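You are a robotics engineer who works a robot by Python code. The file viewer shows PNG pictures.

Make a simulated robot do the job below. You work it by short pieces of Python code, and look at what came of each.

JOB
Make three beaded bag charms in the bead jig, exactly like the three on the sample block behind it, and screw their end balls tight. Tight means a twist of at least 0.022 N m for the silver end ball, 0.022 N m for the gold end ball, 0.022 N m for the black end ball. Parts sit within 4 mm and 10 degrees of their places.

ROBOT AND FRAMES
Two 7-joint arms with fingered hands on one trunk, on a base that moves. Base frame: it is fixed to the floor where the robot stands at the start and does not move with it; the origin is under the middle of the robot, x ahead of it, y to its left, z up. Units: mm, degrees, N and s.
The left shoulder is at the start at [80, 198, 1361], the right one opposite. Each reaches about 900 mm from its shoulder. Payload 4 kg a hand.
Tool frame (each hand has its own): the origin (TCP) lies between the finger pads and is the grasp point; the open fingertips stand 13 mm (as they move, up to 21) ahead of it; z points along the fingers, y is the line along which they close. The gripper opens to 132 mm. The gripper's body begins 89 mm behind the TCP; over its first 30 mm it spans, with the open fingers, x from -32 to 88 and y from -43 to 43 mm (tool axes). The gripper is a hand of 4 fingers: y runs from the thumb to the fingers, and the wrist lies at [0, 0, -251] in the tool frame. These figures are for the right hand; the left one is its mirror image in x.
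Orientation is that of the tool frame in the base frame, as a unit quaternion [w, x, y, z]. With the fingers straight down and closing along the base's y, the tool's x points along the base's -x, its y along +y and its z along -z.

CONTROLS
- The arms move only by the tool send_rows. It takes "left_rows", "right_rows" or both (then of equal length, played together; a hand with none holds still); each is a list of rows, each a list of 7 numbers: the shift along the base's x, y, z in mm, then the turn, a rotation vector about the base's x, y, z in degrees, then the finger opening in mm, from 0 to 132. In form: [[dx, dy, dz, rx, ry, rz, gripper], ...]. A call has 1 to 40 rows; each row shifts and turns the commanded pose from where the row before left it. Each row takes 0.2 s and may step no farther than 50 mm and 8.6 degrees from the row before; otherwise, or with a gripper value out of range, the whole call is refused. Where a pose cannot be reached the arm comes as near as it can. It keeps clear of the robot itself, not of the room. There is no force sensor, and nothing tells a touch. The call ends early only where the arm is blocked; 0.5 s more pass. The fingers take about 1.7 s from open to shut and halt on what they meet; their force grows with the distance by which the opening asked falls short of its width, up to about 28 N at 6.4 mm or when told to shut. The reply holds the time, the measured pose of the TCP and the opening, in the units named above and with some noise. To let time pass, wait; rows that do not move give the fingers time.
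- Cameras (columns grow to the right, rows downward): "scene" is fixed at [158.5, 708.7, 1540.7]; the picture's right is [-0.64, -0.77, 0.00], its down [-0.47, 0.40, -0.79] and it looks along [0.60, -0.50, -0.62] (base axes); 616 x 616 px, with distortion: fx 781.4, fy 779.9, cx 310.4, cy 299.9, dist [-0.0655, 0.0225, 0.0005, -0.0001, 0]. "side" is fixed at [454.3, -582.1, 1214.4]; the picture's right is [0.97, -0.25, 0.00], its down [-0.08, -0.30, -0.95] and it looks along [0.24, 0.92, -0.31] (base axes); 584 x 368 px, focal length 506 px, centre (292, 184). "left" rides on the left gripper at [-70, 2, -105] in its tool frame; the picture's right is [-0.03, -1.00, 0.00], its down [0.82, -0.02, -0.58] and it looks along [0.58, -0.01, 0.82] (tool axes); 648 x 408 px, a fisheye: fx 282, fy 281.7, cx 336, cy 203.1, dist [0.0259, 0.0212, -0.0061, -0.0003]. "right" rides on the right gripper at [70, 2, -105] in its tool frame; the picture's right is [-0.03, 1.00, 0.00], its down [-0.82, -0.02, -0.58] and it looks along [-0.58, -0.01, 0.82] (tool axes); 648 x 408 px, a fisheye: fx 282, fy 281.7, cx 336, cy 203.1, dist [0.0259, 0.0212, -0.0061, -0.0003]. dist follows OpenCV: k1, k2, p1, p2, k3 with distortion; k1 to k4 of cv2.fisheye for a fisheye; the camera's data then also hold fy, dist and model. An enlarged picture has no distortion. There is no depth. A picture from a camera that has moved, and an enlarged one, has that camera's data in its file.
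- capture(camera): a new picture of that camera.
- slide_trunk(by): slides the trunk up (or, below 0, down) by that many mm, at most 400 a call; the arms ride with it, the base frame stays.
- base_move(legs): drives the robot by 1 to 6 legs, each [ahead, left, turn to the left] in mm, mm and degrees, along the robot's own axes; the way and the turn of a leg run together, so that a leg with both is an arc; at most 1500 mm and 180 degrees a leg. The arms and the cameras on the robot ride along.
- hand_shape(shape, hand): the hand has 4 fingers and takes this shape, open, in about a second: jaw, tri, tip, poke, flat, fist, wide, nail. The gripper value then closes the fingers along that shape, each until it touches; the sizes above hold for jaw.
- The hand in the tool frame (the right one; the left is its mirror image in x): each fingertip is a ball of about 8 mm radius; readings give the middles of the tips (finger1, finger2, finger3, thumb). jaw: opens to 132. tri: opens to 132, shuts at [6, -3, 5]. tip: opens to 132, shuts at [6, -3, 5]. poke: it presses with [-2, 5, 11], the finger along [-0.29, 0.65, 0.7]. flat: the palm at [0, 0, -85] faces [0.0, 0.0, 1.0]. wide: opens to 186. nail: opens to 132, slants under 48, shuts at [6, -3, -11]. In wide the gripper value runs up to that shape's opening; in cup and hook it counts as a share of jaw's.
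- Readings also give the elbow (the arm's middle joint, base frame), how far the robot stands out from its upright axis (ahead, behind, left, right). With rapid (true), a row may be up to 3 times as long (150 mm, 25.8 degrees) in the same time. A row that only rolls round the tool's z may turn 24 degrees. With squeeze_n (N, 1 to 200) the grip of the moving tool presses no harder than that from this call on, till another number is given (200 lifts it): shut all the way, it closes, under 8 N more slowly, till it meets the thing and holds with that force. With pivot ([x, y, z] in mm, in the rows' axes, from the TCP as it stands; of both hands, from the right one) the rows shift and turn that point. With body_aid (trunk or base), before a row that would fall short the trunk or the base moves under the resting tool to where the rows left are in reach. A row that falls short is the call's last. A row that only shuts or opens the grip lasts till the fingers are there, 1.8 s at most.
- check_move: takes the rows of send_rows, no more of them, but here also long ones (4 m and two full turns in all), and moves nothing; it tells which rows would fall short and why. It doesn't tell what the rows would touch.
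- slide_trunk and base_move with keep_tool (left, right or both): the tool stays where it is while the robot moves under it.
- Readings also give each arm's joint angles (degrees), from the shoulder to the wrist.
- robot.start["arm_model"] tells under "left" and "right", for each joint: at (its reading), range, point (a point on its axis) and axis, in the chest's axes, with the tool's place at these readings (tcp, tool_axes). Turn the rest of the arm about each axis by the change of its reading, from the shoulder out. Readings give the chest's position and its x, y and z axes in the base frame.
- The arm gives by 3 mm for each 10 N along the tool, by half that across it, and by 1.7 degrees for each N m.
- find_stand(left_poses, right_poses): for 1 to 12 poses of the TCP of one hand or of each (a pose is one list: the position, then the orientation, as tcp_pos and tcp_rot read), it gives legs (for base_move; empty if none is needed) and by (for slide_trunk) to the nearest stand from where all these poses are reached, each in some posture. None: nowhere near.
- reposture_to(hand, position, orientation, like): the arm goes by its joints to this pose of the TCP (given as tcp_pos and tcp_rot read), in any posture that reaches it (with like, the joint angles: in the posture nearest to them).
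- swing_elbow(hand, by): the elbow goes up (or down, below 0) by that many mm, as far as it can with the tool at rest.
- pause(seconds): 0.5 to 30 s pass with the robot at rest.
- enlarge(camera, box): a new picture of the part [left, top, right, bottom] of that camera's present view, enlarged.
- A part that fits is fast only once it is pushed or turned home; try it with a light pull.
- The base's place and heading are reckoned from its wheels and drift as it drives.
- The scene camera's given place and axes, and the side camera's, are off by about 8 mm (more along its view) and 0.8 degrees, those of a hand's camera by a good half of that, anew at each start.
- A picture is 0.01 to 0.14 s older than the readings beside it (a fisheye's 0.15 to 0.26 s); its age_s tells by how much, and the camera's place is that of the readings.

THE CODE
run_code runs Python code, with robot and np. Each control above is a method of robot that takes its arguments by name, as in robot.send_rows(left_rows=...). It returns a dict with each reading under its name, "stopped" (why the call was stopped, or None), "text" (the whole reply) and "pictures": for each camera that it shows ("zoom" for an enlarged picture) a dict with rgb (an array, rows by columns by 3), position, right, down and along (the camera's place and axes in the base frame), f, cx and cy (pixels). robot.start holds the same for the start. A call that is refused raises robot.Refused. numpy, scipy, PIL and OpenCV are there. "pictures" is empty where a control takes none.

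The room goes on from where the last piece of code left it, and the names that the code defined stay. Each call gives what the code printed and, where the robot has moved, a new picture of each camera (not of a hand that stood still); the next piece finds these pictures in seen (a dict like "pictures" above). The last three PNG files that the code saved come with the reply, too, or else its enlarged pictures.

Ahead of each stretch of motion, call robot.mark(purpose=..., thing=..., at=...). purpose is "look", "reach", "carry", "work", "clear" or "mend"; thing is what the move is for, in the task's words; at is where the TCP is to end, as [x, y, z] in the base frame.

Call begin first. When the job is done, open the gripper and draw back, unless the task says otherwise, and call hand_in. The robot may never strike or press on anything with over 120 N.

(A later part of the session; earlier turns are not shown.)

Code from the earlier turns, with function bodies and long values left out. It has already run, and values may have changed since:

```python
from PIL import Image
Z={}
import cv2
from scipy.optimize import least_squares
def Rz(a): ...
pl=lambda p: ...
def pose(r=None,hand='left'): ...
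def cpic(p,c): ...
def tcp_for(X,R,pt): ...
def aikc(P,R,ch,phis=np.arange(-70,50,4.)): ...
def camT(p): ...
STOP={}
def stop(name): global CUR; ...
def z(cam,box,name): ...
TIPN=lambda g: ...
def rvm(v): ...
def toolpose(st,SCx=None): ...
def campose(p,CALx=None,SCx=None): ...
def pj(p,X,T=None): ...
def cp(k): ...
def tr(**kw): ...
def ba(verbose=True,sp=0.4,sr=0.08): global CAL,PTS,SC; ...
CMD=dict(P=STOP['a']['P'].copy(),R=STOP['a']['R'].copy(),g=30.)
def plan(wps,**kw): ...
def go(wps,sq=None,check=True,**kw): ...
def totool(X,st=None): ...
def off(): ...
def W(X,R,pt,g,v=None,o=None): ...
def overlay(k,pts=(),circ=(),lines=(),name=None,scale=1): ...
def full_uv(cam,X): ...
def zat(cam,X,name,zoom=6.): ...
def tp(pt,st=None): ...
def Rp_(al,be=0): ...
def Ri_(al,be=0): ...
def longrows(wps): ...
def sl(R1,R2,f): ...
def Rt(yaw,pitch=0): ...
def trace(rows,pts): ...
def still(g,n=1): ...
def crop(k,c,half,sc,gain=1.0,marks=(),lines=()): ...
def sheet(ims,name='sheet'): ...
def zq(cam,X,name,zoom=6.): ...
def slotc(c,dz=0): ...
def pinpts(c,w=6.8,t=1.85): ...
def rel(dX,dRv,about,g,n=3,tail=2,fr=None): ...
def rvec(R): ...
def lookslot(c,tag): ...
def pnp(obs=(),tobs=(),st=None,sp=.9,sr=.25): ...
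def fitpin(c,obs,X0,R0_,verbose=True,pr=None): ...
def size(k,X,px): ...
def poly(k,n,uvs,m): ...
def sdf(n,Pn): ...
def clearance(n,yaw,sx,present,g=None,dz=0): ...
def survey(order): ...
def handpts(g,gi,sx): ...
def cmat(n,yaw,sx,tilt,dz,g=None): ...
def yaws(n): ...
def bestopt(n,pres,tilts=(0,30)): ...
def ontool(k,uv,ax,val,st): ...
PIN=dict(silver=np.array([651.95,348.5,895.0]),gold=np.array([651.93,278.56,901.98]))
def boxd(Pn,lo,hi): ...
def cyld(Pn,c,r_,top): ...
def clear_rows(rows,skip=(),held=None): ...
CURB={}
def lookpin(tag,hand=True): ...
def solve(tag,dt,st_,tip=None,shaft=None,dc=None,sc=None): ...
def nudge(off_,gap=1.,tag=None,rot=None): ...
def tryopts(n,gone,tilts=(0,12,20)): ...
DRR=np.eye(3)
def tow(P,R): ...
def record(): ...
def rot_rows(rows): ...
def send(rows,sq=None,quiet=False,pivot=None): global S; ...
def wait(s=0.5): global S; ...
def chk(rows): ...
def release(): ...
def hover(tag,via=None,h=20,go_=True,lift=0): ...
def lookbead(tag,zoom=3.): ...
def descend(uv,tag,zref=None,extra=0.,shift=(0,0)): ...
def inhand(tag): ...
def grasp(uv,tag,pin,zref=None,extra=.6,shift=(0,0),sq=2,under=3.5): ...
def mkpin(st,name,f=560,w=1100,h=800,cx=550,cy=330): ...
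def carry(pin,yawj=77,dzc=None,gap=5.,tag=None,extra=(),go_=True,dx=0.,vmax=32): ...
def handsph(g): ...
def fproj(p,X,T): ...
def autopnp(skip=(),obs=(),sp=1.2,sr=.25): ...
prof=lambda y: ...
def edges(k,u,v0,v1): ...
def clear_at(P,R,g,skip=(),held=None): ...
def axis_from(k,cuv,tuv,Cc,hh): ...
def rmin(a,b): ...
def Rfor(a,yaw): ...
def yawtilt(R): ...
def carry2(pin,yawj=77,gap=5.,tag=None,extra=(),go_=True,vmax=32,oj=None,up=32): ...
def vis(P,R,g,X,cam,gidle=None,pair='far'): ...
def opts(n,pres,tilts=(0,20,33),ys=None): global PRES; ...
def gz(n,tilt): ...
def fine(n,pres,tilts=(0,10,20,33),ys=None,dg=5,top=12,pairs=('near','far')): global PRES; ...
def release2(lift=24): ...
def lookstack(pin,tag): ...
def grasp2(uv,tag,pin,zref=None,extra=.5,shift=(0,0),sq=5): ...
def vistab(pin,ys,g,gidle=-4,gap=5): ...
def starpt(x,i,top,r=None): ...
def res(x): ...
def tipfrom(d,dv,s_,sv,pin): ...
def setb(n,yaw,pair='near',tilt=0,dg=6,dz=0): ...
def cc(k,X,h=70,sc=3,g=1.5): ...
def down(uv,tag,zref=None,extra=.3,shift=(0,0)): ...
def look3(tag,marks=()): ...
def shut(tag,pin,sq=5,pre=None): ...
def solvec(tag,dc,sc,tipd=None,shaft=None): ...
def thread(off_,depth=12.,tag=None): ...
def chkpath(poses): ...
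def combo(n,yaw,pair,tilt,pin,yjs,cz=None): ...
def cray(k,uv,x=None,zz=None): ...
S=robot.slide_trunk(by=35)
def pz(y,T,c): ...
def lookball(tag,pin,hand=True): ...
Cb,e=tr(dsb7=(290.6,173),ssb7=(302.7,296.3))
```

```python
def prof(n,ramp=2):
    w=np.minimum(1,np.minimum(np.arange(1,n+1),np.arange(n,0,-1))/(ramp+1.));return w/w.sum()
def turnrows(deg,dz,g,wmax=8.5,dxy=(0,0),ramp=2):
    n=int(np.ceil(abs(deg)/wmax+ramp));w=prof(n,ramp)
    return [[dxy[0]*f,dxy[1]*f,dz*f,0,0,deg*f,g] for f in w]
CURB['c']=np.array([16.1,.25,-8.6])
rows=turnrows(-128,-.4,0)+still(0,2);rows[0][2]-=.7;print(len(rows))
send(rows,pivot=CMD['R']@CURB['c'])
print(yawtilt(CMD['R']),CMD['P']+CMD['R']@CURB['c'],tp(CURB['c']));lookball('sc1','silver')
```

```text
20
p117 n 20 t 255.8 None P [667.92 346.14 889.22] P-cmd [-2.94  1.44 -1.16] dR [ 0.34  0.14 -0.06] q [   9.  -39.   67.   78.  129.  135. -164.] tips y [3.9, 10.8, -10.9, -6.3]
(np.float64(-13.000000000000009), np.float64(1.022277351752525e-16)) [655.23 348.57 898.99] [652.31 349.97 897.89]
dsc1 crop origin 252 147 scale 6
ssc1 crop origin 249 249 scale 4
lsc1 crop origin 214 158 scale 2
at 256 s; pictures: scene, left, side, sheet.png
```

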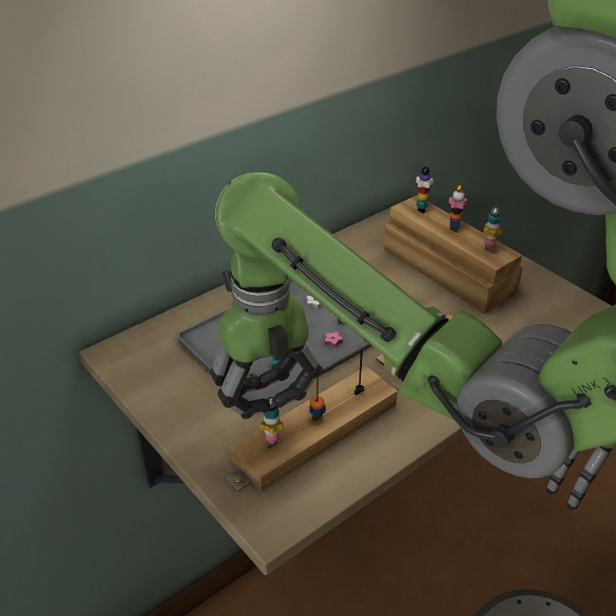

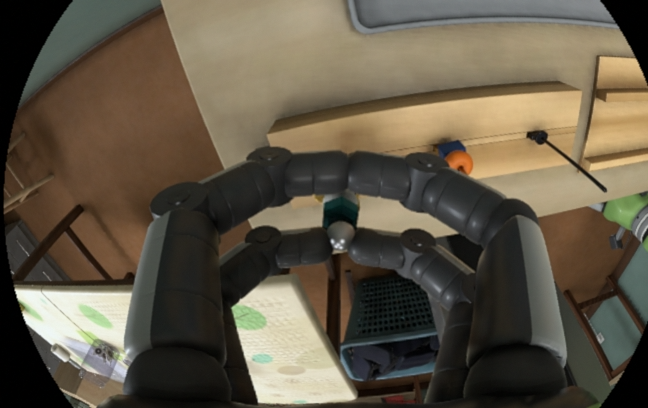

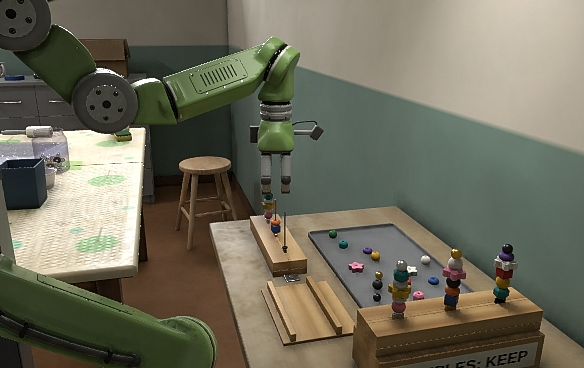

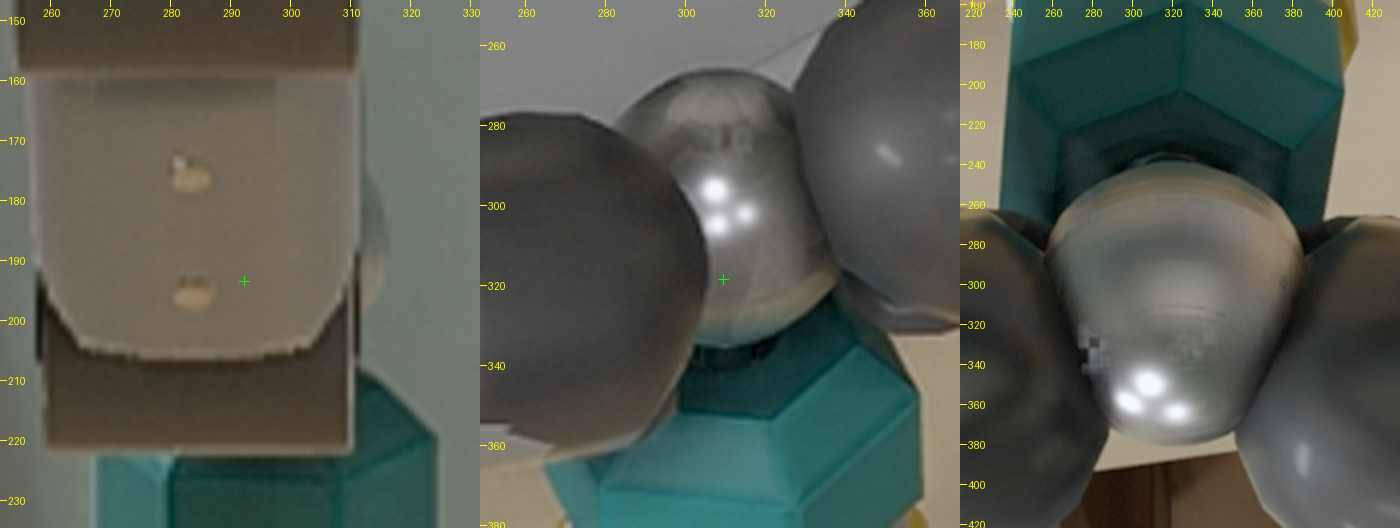

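```python
def send(rows,sq=None,quiet=False,pivot=None,rapid=False):
    global S
    kw={}
    if sq is not None: kw['squeeze_n']=sq
    if rapid: kw['rapid']=True
    if pivot is not None: kw['pivot']=[float(v) for v in DRR.T@pivot]
    S=robot.send_rows(left_rows=rot_rows(rows),**kw)
    pv=None if pivot is None else CMD['R'].T@np.array(pivot)
    for r_ in rows:
        Rn=rvm(r_[3:6])@CMD['R'];CMD['P']=CMD['P']+r_[:3]
        if pv is not None: CMD['P']=CMD['P']+CMD['R']@pv-Rn@pv
        CMD['R']=Rn;CMD['g']=r_[6]
    st=record()
    if not quiet or S['stopped']:
        print(CUR,'n',len(rows),'t',S['clock'],S['stopped'],'P',st['P'],'P-cmd',st['P']-CMD['P'],'dR',rvec(st['R']@CMD['R'].T),'q',np.round(S['left_joint angles']),'tips y',[t[1] for t in S['left_fingertips']])
    if 'short' in S['text']: print(S['text'][:400])
    return S
send(still(20.5,2),sq=200);lookball('sc2','silver');sheet(lookstack('silver','sc2'),'stack')
```

```text
p118 n 2 t 257.2 None P [668.04 346.13 889.06] P-cmd [-2.82  1.43 -1.33] dR [0.34 0.11 0.02] q [   9.  -39.   67.   78.  129.  135. -164.] tips y [17.9, 19.7, -18.3, -18.0]
dsc2 crop origin 252 147 scale 6
ssc2 crop origin 249 249 scale 4
lsc2 crop origin 214 158 scale 2
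dssc2 crop origin 233 59 scale 2
sssc2 crop origin 239 182 scale 2
at 257 s; pictures: scene, left, side, sheet.png, stack.png
```

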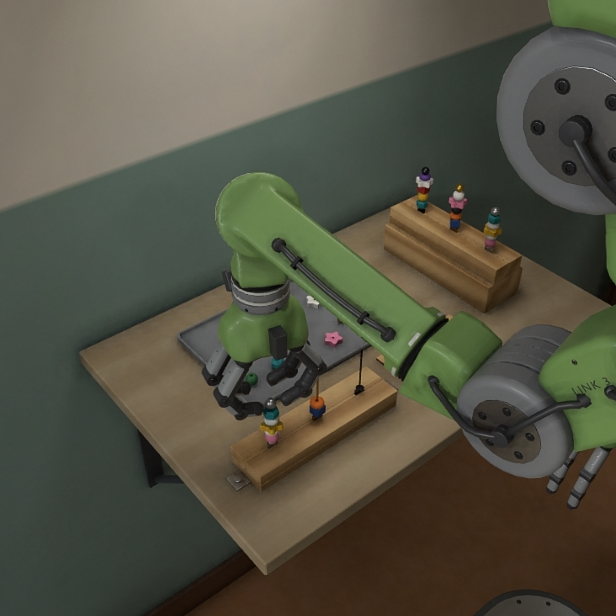

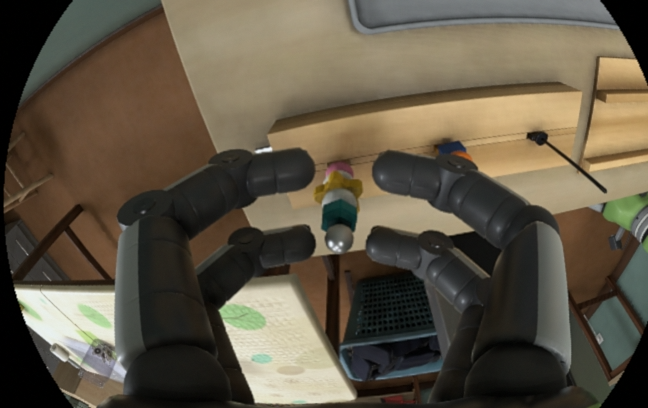

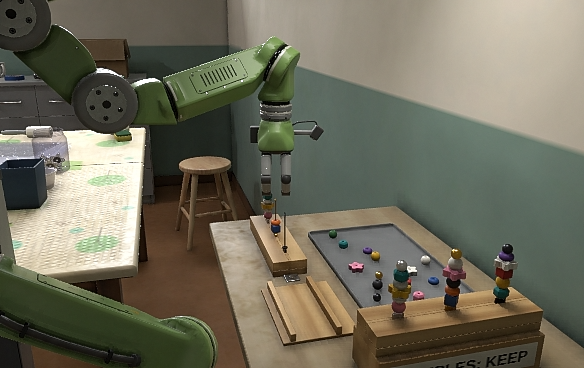

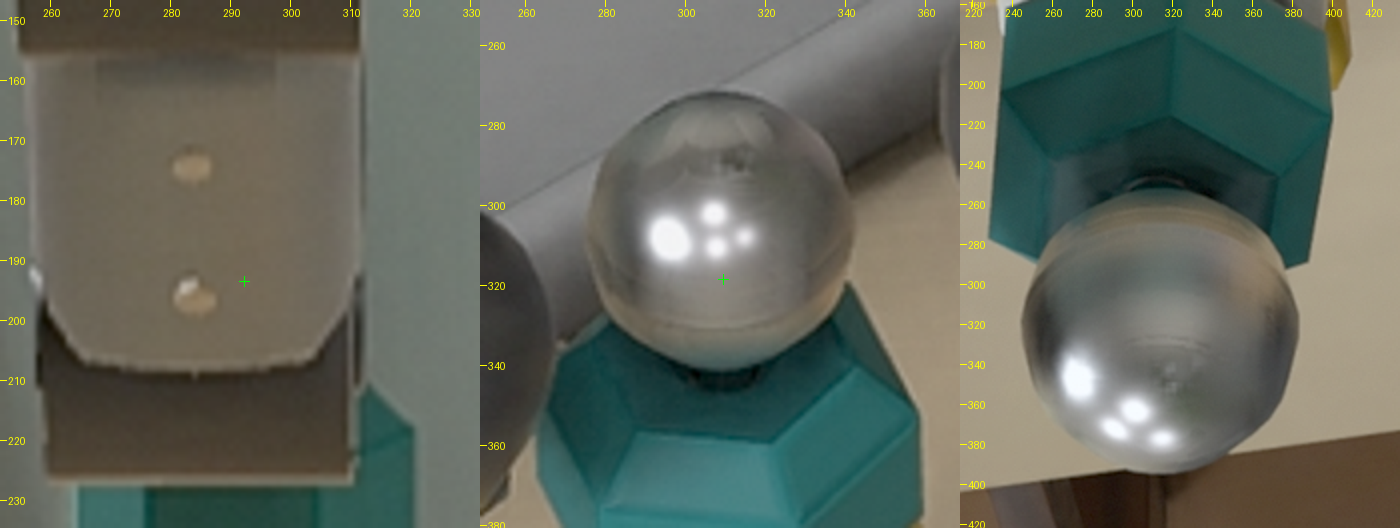

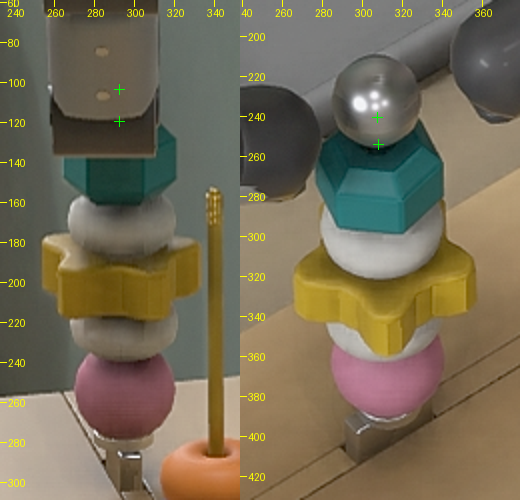

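```python
BALL=np.r_[PIN['silver'][:2],898.45]
print('tool',totool(BALL),cray('lsc2',(314,322),zz=totool(BALL)[2]),'held was',cray('lsc1',(321,309),zz=-8.6))
def sweepclear(deg,piv,g,skip,dP=(0,0,0),off=(-3,0,-1.2)):
    P0,R0=CMD['P']+off+np.array(dP),CMD['R'];X=P0+R0@piv;out=[]
    for a in np.linspace(0,deg,60):
        R=Rz(a)@R0;c=clear_at(X-R@piv,R,g,skip=skip);out.append((round(float(c[0]),1),c[1],round(a)))
    return min(out)
print(sweepclear(305,np.array([17.3,0,-9]),20.5,('silverpin',)))
```

```text
tool [16.46 -1.41 -9.35] [16.82  0.85 -9.35] held was [15.86  0.23 -8.6 ]
(6.9, 'goldpin', 238)
at 257 s; pictures: none, as the robot has not moved
```

```python
PIV=np.array([17.2,0,-9.]);AXC={'silver':np.array([655.3,349.05])}
def cpiv(): return CMD['P']+CMD['R']@PIV
def rewind(pin,toyaw,dz=0.,g=20.5,tag=None,y0=None):
    y0=yawtilt(CMD['R'])[0] if y0 is None else y0;d=AXC[pin]-cpiv()[:2]
    rows=turnrows(toyaw-y0,dz,g,wmax=17)
    for r_,f in zip(rows,(.4,.35,.25)): r_[0]+=d[0]*f;r_[1]+=d[1]*f
    send(rows+still(g,2),pivot=CMD['R']@PIV,rapid=True);print('pivot cmd',cpiv(),'yaw',toyaw)
    if tag: lookball(tag,pin)
CURB['c']=np.array([18,0,-9.])
rewind('silver',292,dz=.1,tag='sc3')
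```

```text
p119 n 22 t 261.7 None P [658.15 334.93 889.43] P-cmd [-3.59  1.83 -1.05] dR [ 0.07 -0.01 -0.17] q [  8. -24.  37. 102. 115. 153. 129.] tips y [17.9, 19.7, -18.3, -18.0]
pivot cmd [655.3  349.05 899.49] yaw 292
dsc3 crop origin 252 147 scale 6
ssc3 crop origin 249 249 scale 4
lsc3 crop origin 214 158 scale 2
at 262 s; pictures: scene, left, side, sheet.png
```

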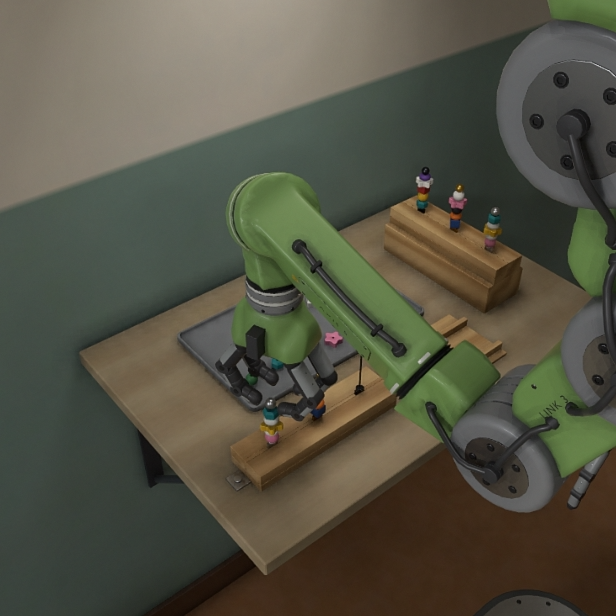

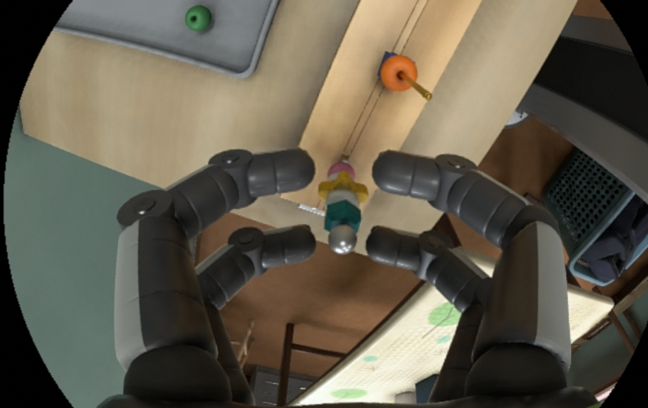

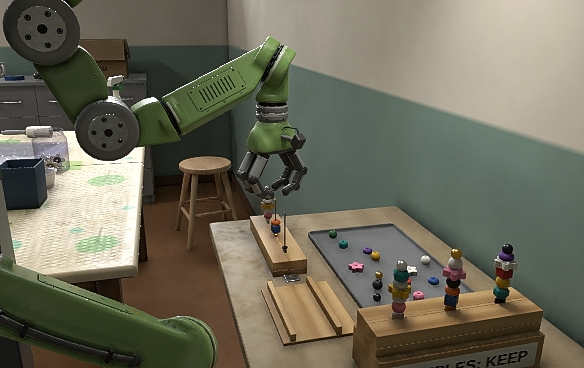

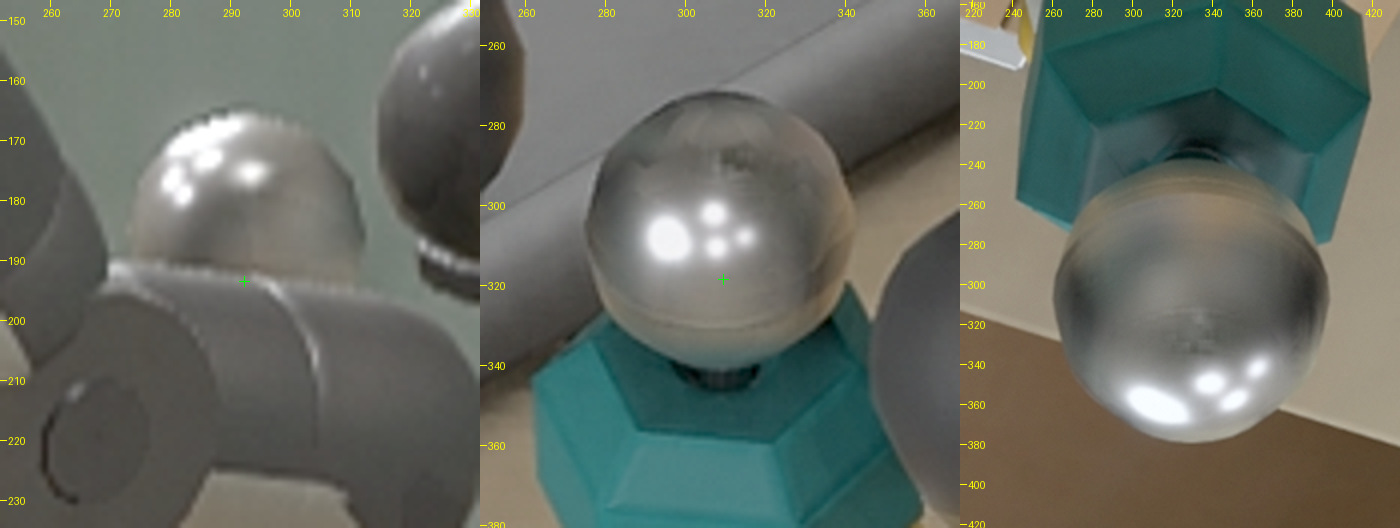

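```python
Cb,e=tr(dsc3=(292.6,185.3),ssc3=(308.8,306.5));print(Cb,e,totool(Cb),cray('lsc3',(329.5,308),zz=totool(Cb)[2]),S['chest position'])
```

```text
[651.88 348.28 898.14] [0.1, 0.1] [14.73 -0.86 -8.69] [17.86 -0.63 -8.69] [290.8, 90.4, 1354.5]
at 262 s; pictures: none, as the robot has not moved
```

```python
def stroke(pin,deg=-305,dz=-.45,sq=14,tag=None,wmax=12,pre=3,d=(0,0)):
    rows=turnrows(deg,dz,0,wmax=wmax)
    send([[d[0],d[1],0,0,0,0,CMD['g']]]*int(np.any(d))+still(0,pre)+rows+still(0,2),pivot=CMD['R']@PIV,rapid=True,sq=sq);print('pivot cmd',cpiv(),S['left_fingertips'])
    if tag: lookball(tag,pin)
stroke('silver',tag='sc4')
```

```text
p120 n 33 t 269.3 None P [669.76 346.31 889.65] P-cmd [-2.3   1.13 -0.39] dR [ 0.04  0.24 -0.29] q [  10.  -39.   68.   77.  129.  135. -164.] tips y [3.8, 9.7, -10.7, -6.8]
pivot cmd [655.3  349.05 899.04] [[-18.7, 3.8, -12.1], [18.1, 9.7, -11.7], [18.3, -10.7, -11.6], [-18.0, -6.8, -12.3]]
dsc4 crop origin 252 147 scale 6
ssc4 crop origin 249 249 scale 4
lsc4 crop origin 214 158 scale 2
at 269 s; pictures: scene, left, side, sheet.png
```

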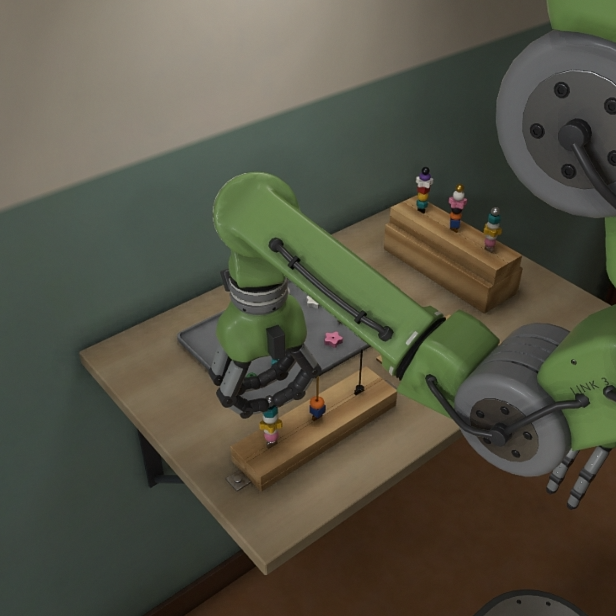

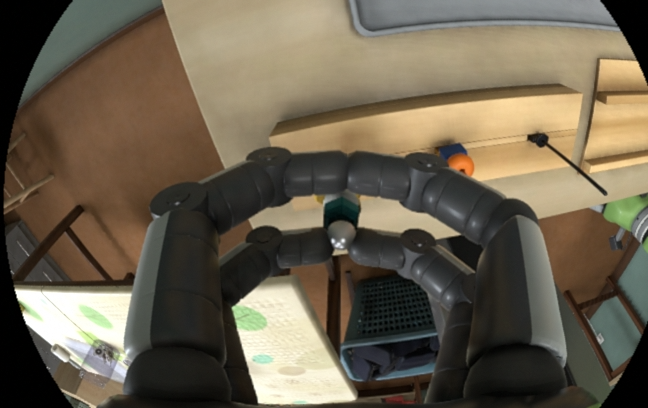

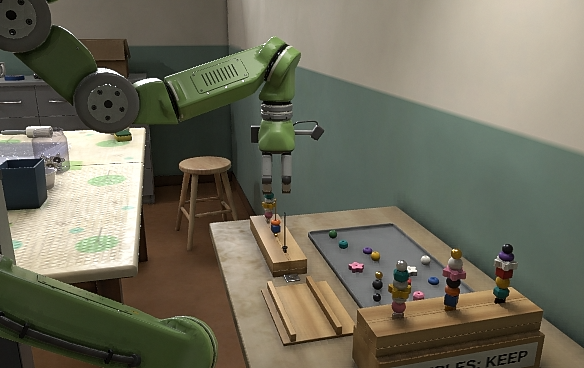

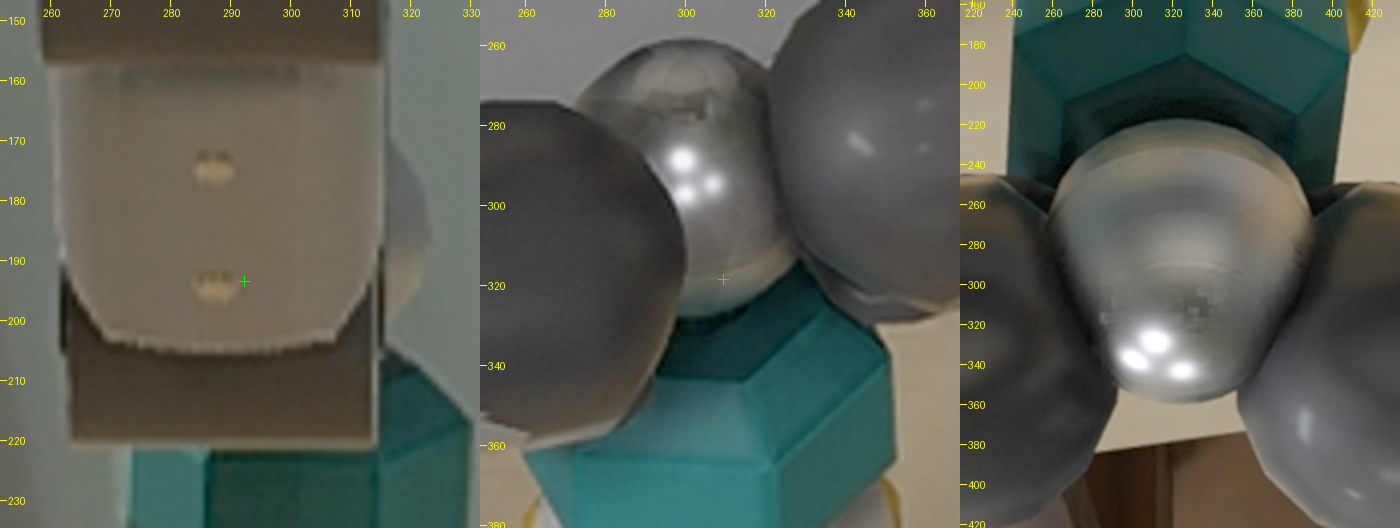

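```python
print(cray('lsc4',(324,288),zz=-8.5))
send(still(20.5,2),sq=200);lookball('sc5','silver');sheet(lookstack('silver','sc5'),'stack')
```

```text
[15.55 -0.04 -8.5 ]
p121 n 2 t 270.5 None P [669.58 346.29 889.71] P-cmd [-2.48  1.1  -0.33] dR [ 0.04  0.25 -0.18] q [  10.  -39.   68.   77.  129.  135. -164.] tips y [18.5, 19.1, -19.0, -17.6]
dsc5 crop origin 252 147 scale 6
ssc5 crop origin 249 249 scale 4
lsc5 crop origin 214 158 scale 2
dssc5 crop origin 233 59 scale 2
sssc5 crop origin 239 182 scale 2
at 271 s; pictures: scene, left, side, sheet.png, stack.png
```

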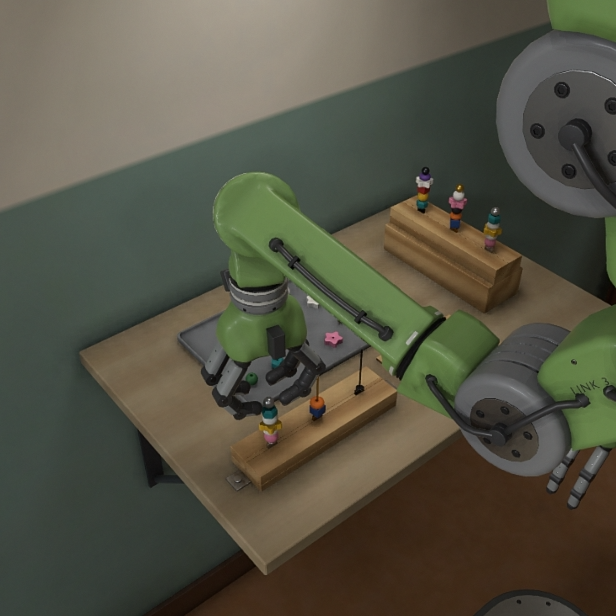

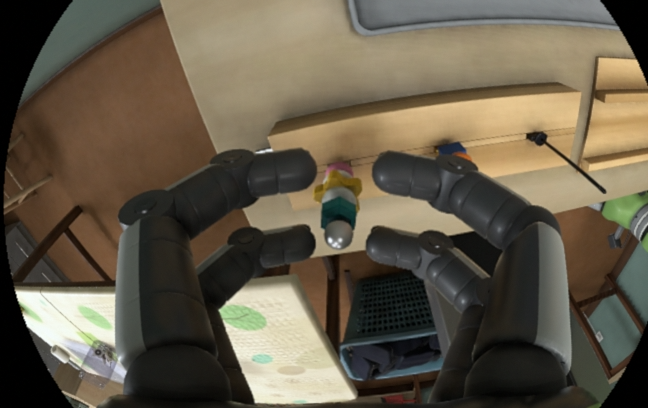

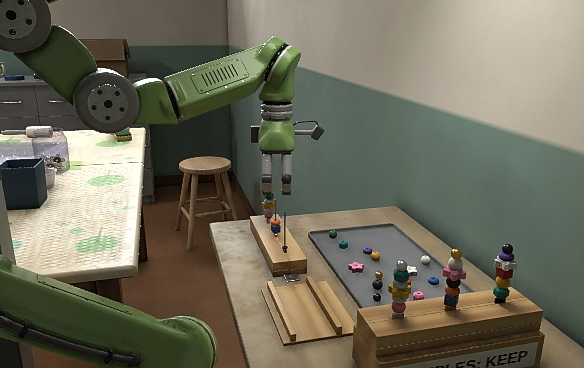

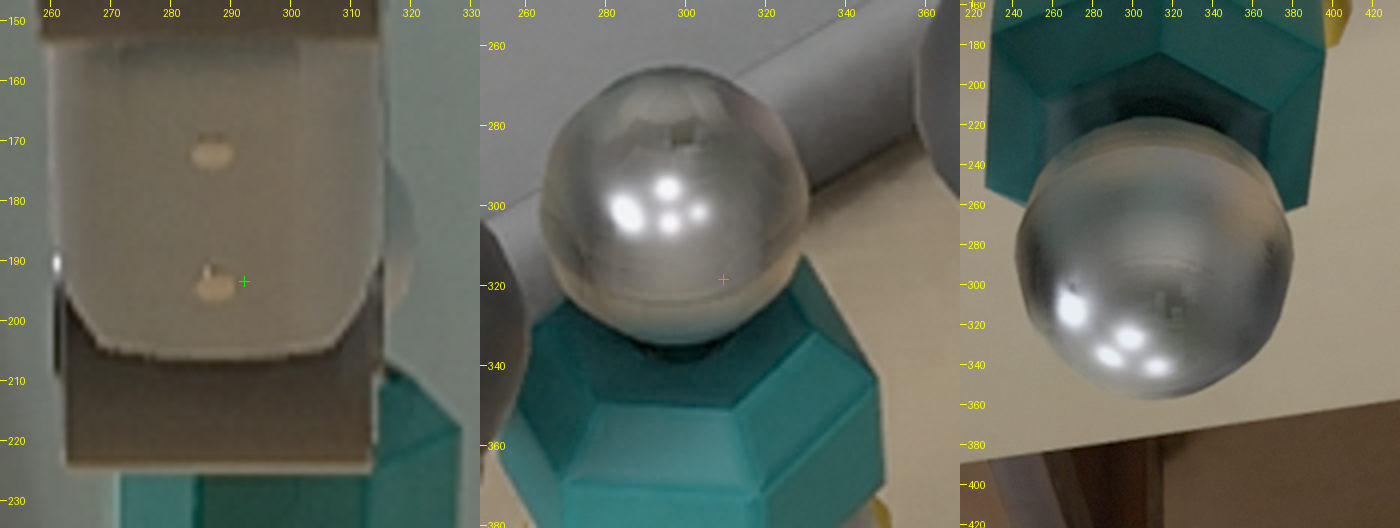

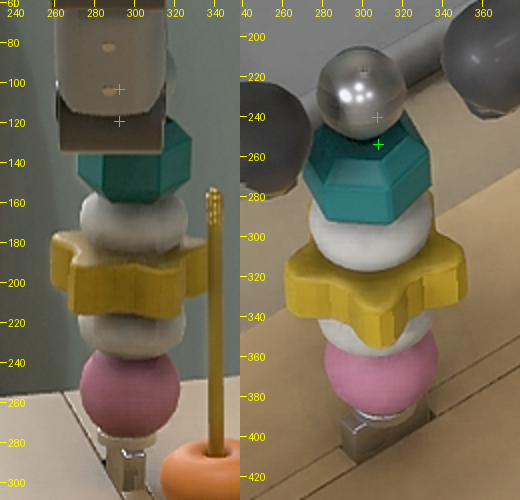

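```python
Cb,e=tr(dsc5=(301,186.3),ssc5=(297.3,300));print(Cb,e,totool(Cb),cray('lsc5',(311,287),zz=totool(Cb)[2]))
def fitcirc(k,c0,r0,ang=(0,360),ref=None):
    a=cv2.GaussianBlur(Z[k]['rgb'].astype(np.float32),(0,0),.7);pts=[]
    for t in np.radians(np.arange(ang[0],ang[1],4.)):
        rr=np.arange(r0-4,r0+4,.1);xs=(c0[0]+rr*np.cos(t)).astype(np.float32);ys=(c0[1]+rr*np.sin(t)).astype(np.float32)
        v=cv2.remap(a,xs[None],ys[None],cv2.INTER_CUBIC)[0];gd=np.linalg.norm(v[6:]-v[:-6],axis=1);i=gd.argmax()+3;pts.append((xs[i],ys[i]))
    pts=np.array(pts,float);s=least_squares(lambda x:np.hypot(*(pts-x[:2]).T)-x[2],np.r_[c0,r0],loss='cauchy',f_scale=.4);return s.x
print(fitcirc('ssc5',(297.3,300),34.5),fitcirc('ssc3',(308.8,306.5),34.5),fitcirc('ssc2',(308.8,306.5),34.5))
print(fitcirc('lsc5',(311,287),69),fitcirc('lsc3',(329.5,308),69))
```

```text
[654.89 348.67 897.54] [0.3, 0.3] [14.88 -1.03 -7.76] [16.11  1.15 -7.76]
[296.96 300.04  33.97] [308.66 306.09  34.07] [308.46 306.26  33.97]
[311.05 285.94  69.91] [328.72 307.55  69.47]
at 271 s; pictures: none, as the robot has not moved
```

```python
PIV=np.array([18.,0,-9.]);AXC['silver']=np.array([656.5,348.7]);CURB['c']=np.array([18.8,0,-9.5])
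rewind('silver',292,dz=-1.2,tag='sc6')
def ballnow(tag,pin,side=True,hand=True):
    X=BALL;s_=fitcirc('s'+tag,pj(Z['s'+tag],X),34);s_=fitcirc('s'+tag,s_[:2],34);out={'s'+tag:s_[:2]}
    print('scene',s_)
    if hand:
        l_=np.r_[pj(Z['l'+tag],cray_ref(tag)),69]
    return s_
s_=fitcirc('ssc6',(297.3,300),34);print(s_)
l_=fitcirc('lsc6',(324,315),69);l_=fitcirc('lsc6',l_[:2],69);print(l_,totool(np.array([654.89,348.67,897.54])),cray('lsc6',l_[:2],zz=-9.7))
```

```text
p122 n 22 t 275.0 None P [660.72 332.45 888.  ] P-cmd [-2.53  0.44 -0.84] dR [-0.01  0.22 -0.12] q [  8. -23.  36. 102. 113. 155. 127.] tips y [18.5, 17.9, -19.0, -17.6]
pivot cmd [656.5  348.7  897.84] yaw 292
dsc6 crop origin 252 147 scale 6
ssc6 crop origin 249 249 scale 4
lsc6 crop origin 214 158 scale 2
[296.93 300.05  33.99]
[323.88 316.03  68.95] [17.23  0.6  -9.52] [19.26 -0.14 -9.7 ]
at 275 s; pictures: scene, left, side, sheet.png
```

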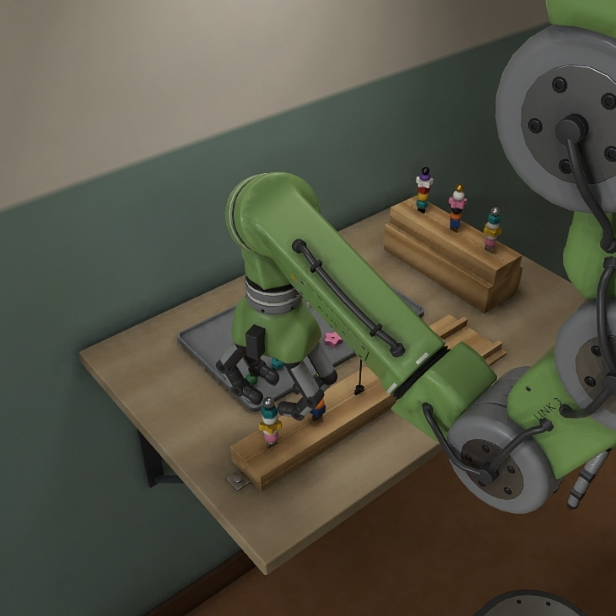

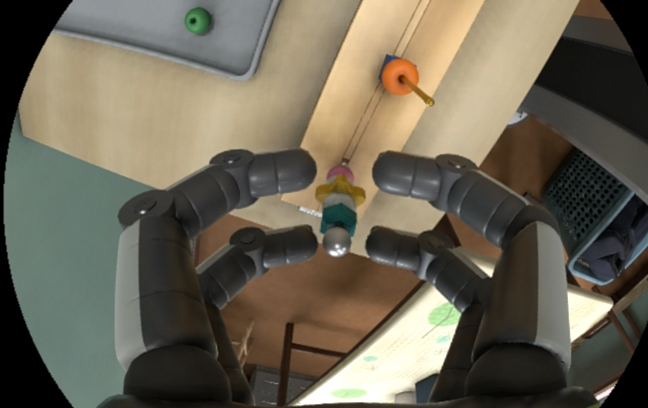

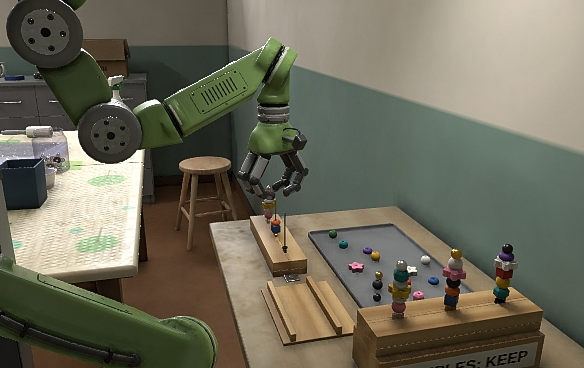

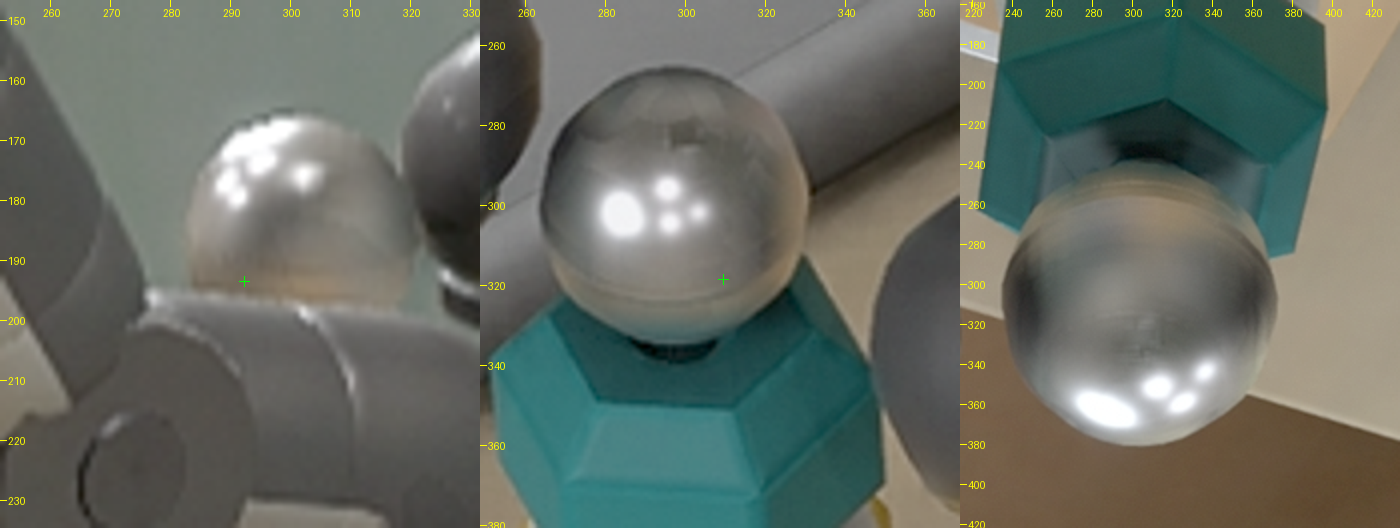

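```python
def fitc(k,c0,r0,ang=(0,360),span=8):
    a=cv2.GaussianBlur(Z[k]['rgb'].astype(np.float32),(0,0),.8);gx=cv2.Sobel(a,-1,1,0);gy=cv2.Sobel(a,-1,0,1);t=np.radians(np.arange(ang[0],ang[1],3.));best=(-1,)
    for dx in np.arange(-span,span+.1,1.):
        for dy in np.arange(-span,span+.1,1.):
            xs=(c0[0]+dx+r0*np.cos(t)).astype(np.float32)[None];ys=(c0[1]+dy+r0*np.sin(t)).astype(np.float32)[None]
            g_=cv2.remap(gx,xs,ys,1)[0]*np.cos(t)[:,None]+cv2.remap(gy,xs,ys,1)[0]*np.sin(t)[:,None];sc=np.sqrt(np.linalg.norm(g_,axis=1)).sum()
            if sc>best[0]:best=(sc,c0[0]+dx,c0[1]+dy)
    return fitcirc(k,best[1:],r0,ang)
l_=fitc('lsc6',(315,310),69.5,span=22);Cb,e=tr(dsc6=(302,185.3),ssc6=s_[:2]);print(l_,Cb,e,totool(Cb),cray('lsc6',l_[:2],zz=totool(Cb)[2]))
```

```text
[303.12 309.18  69.47] [655.08 348.76 897.69] [0.0, 0.0] [17.25  0.81 -9.68] [18.46  1.83 -9.68]
at 275 s; pictures: none, as the robot has not moved
```

```python
stroke('silver',dz=-.7,tag='sc7',d=(0,0))
l_=fitc('lsc7',(322,305),69.5,span=22);print(l_,cray('lsc7',l_[:2],zz=-9.7))
i0=Image.open('sheet.png').copy()
send(still(20.5,2),sq=200);lookball('sc8','silver');i0.save('held.png')
s_=fitc('ssc8',(303,305),34,span=12);print(s_)
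```

```text
p123 n 33 t 282.5 stopped in row 30 (left hand): the arm was blocked; the commanded pose is now the measured one P [672.72 350.58 887.09] P-cmd [-1.32  5.93 -1.05] dR [ 0.32  0.29 16.5 ] q [  10.  -40.   70.   75.  130.  134. -147.] tips y [3.0, 10.9, -11.5, -7.4]
pivot cmd [656.5  348.7  897.14] [[-17.6, 3.0, -12.2], [17.0, 10.9, -11.9], [18.0, -11.5, -11.4], [-17.9, -7.4, -11.6]]
dsc7 crop origin 252 147 scale 6
ssc7 crop origin 249 249 scale 4
lsc7 crop origin 214 158 scale 2
[333.6  325.99  67.72] [20.52 -1.1  -9.7 ]
p124 n 2 t 283.6 None P [672.4  350.49 886.95] P-cmd [-1.64  5.84 -1.18] dR [ 0.32  0.32 16.55] q [  10.  -40.   70.   75.  130.  134. -147.] tips y [18.2, 19.2, -18.5, -19.2]
dsc8 crop origin 252 147 scale 6
ssc8 crop origin 249 249 scale 4
lsc8 crop origin 214 158 scale 2
[309.58 310.2   34.01]
at 284 s; pictures: scene, left, side, sheet.png, held.png
```

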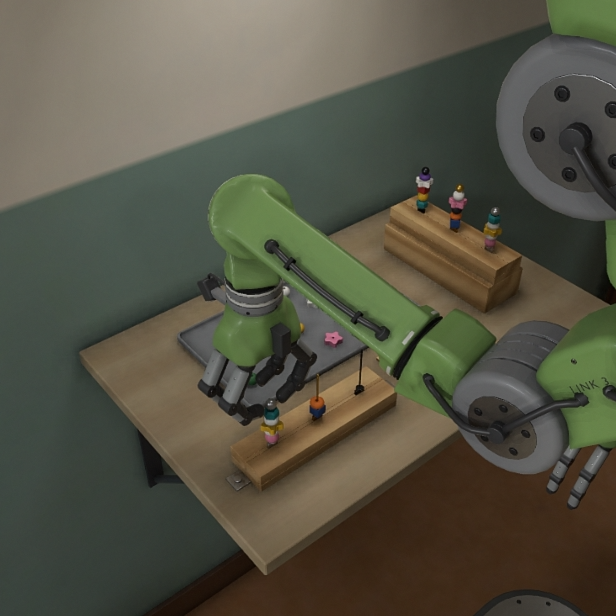

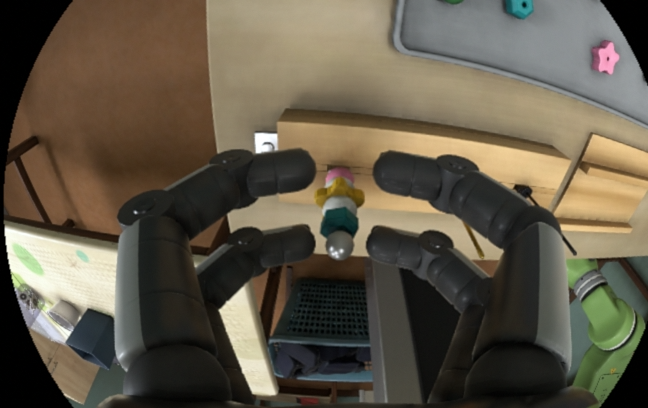

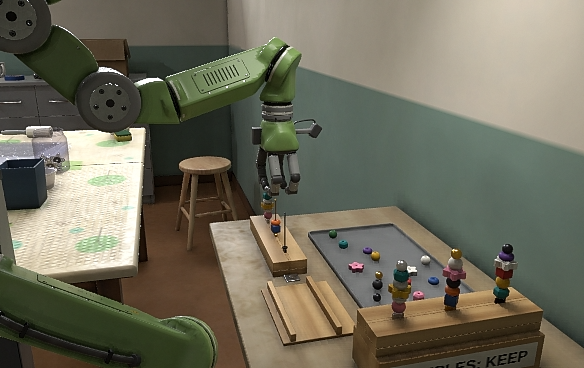

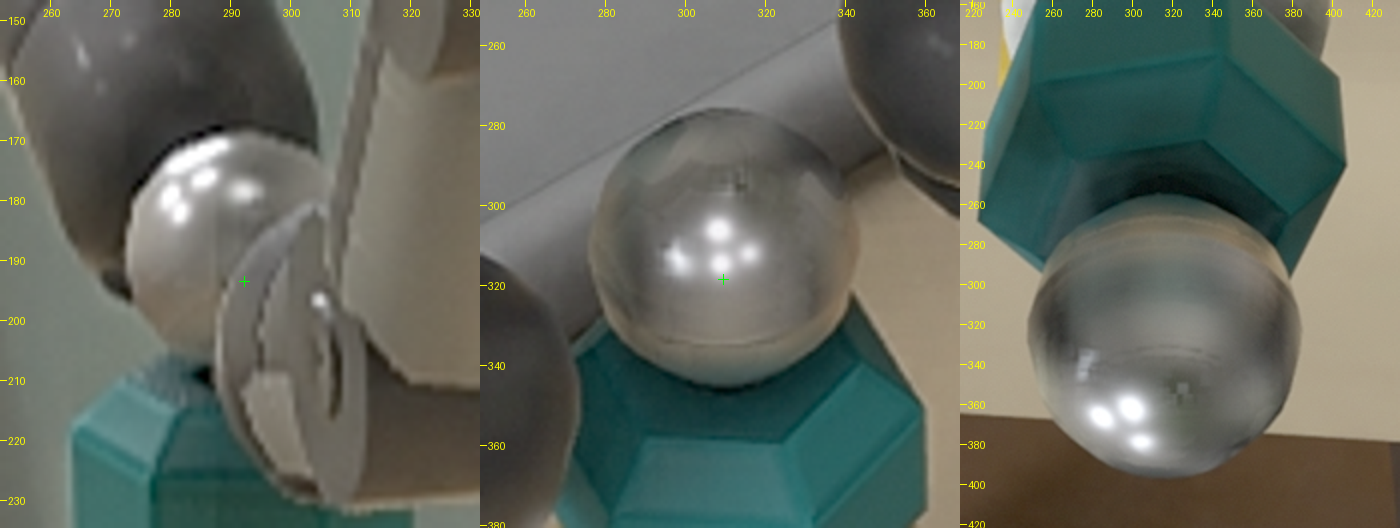

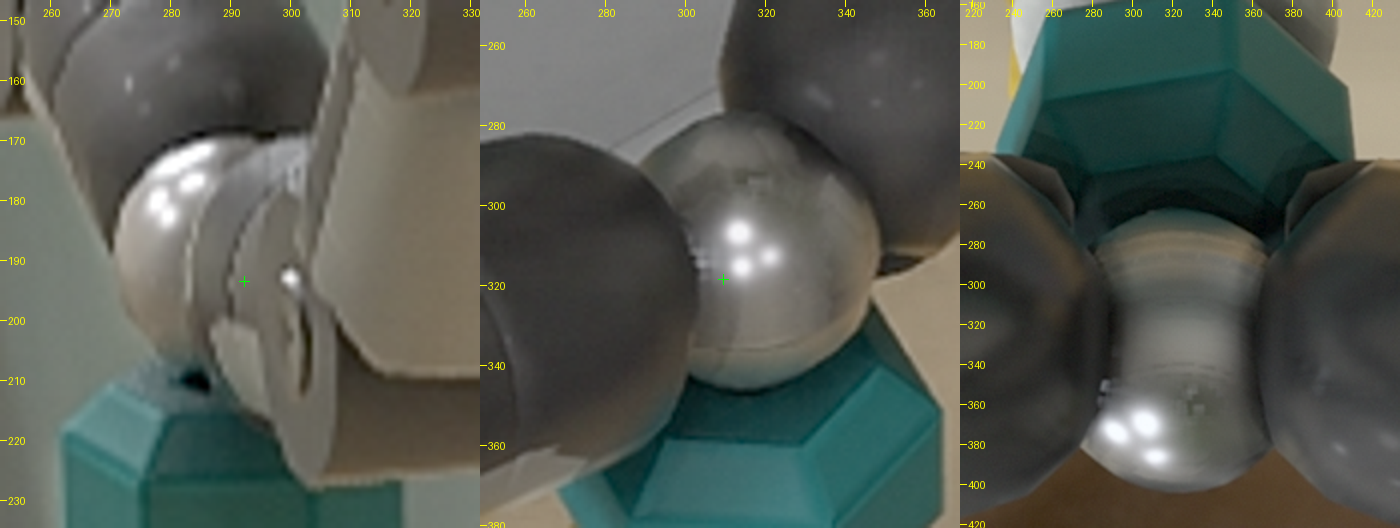

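```python
l_=fitc('lsc8',(316,325),69.5,span=10);Cb,e=tr(dsc8=(292,188.3),ssc8=s_[:2]);ct=cray('lsc8',l_[:2],zz=totool(Cb)[2]);print(Cb,e,totool(Cb),ct)
P,R=toolpose(CUR);yw=yawtilt(R)[0];print('yaw',yw,rvec(R@Rt(yw,0).T),STOP['p123']['P'],STOP['p124']['P'])
print(S['text'][:1500])
sheet(lookstack('silver','sc8')+lookstack('gold','sc8g')+lookstack('black','sc8k'),'stack')
```

```text
[651.7  348.23 897.17] [0.1, 0.1] [ 20.86  -0.93 -10.1 ] [ 20.09   0.6  -10.1 ]
yaw 3.5469939840197626 [ 0.27  0.36 -0.  ] [672.72 350.58 887.09] [672.4  350.49 886.95]
clock: 283.6
left_tcp_pos: [674.6, 349.3, 886.8]
left_tcp_rot: [-0.004, -0.032, 0.999, 0.001]
left_opening: 20.3
left_shape: nail
left_fingertips: [[-18.3, 18.2, -11.0], [18.0, 19.2, -11.4], [17.7, -18.5, -11.1], [-17.7, -19.2, -10.8]]
left_joint angles: [10.3, -39.5, 70.0, 75.0, 129.9, 134.3, -147.3]
left_elbow: [376.4, 291.4, 1091.1]
right_tcp_pos: [457.4, -102.8, 618.9]
right_tcp_rot: [-0.001, -0.006, 1.0, 0.0]
right_opening: 131.9
right_shape: jaw
right_fingertips: [[18.0, 74.3, 5.0], [-17.6, 73.3, 5.1], [-18.2, -73.9, 5.9], [18.0, -74.8, 4.7]]
right_joint angles: [-1.7, -46.3, 23.5, 80.5, 161.4, 67.8, 73.2]
right_elbow: [219.1, -113.5, 1063.4]
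left joints allow a turn about the tool's z of: [0.0, -340.0]
trunk travel left (down, up): [-759.0, 81.0]
robot x, y, heading: [290.3, 89.9, 0.5]
stands out: [483.0, 275.0, 325.0, 278.0]
chest position: [289.8, 90.4, 1349.1]
chest axes: [[0.9999, 0.0114, -0.0003], [-0.0114, 0.9999, -0.0001], [0.0003, 0.0001, 1.0]]
dssc8 crop origin 233 59 scale 2
sssc8 crop origin 239 182 scale 2
dssc8g crop origin 232 60 scale 2
sssc8g crop origin 238 182 scale 2
dssc8k crop origin 233 60 scale 2
sssc8k crop origin 239 182 scale 2
at 284 s; pictures: stack.png
```

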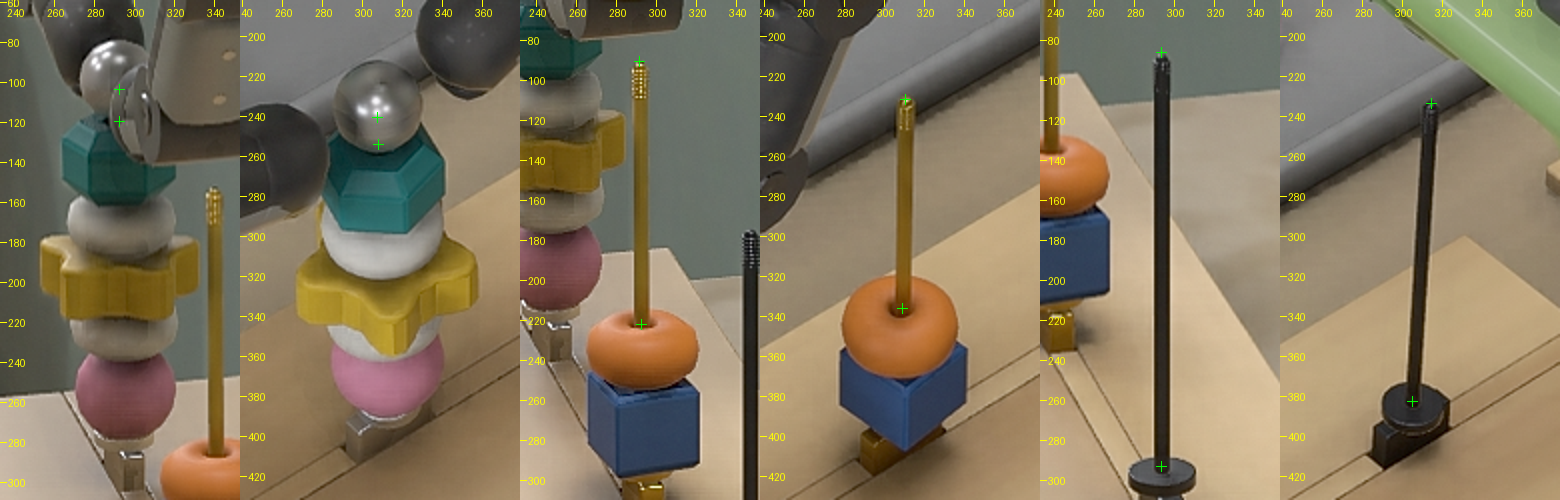

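```python
z('side',[375,250,425,282],'dsamp1');z('side',[430,240,480,272],'dsamp2');z('side',[482,236,532,268],'dsamp3')
import os
for n in('dsamp1','dsamp2','dsamp3'): os.remove(n+'.png')
sheet([Image.fromarray(Z[n]['rgb']).crop((140,0,440,368)).resize((600,736),Image.BICUBIC) for n in('dsamp1','dsamp2','dsamp3')]);print(Z['dsamp1']['f'],Z['dsamp1']['rgb'].shape)
```

```text
5813.7 (368, 584, 3)
at 284 s; pictures: sheet.png
```

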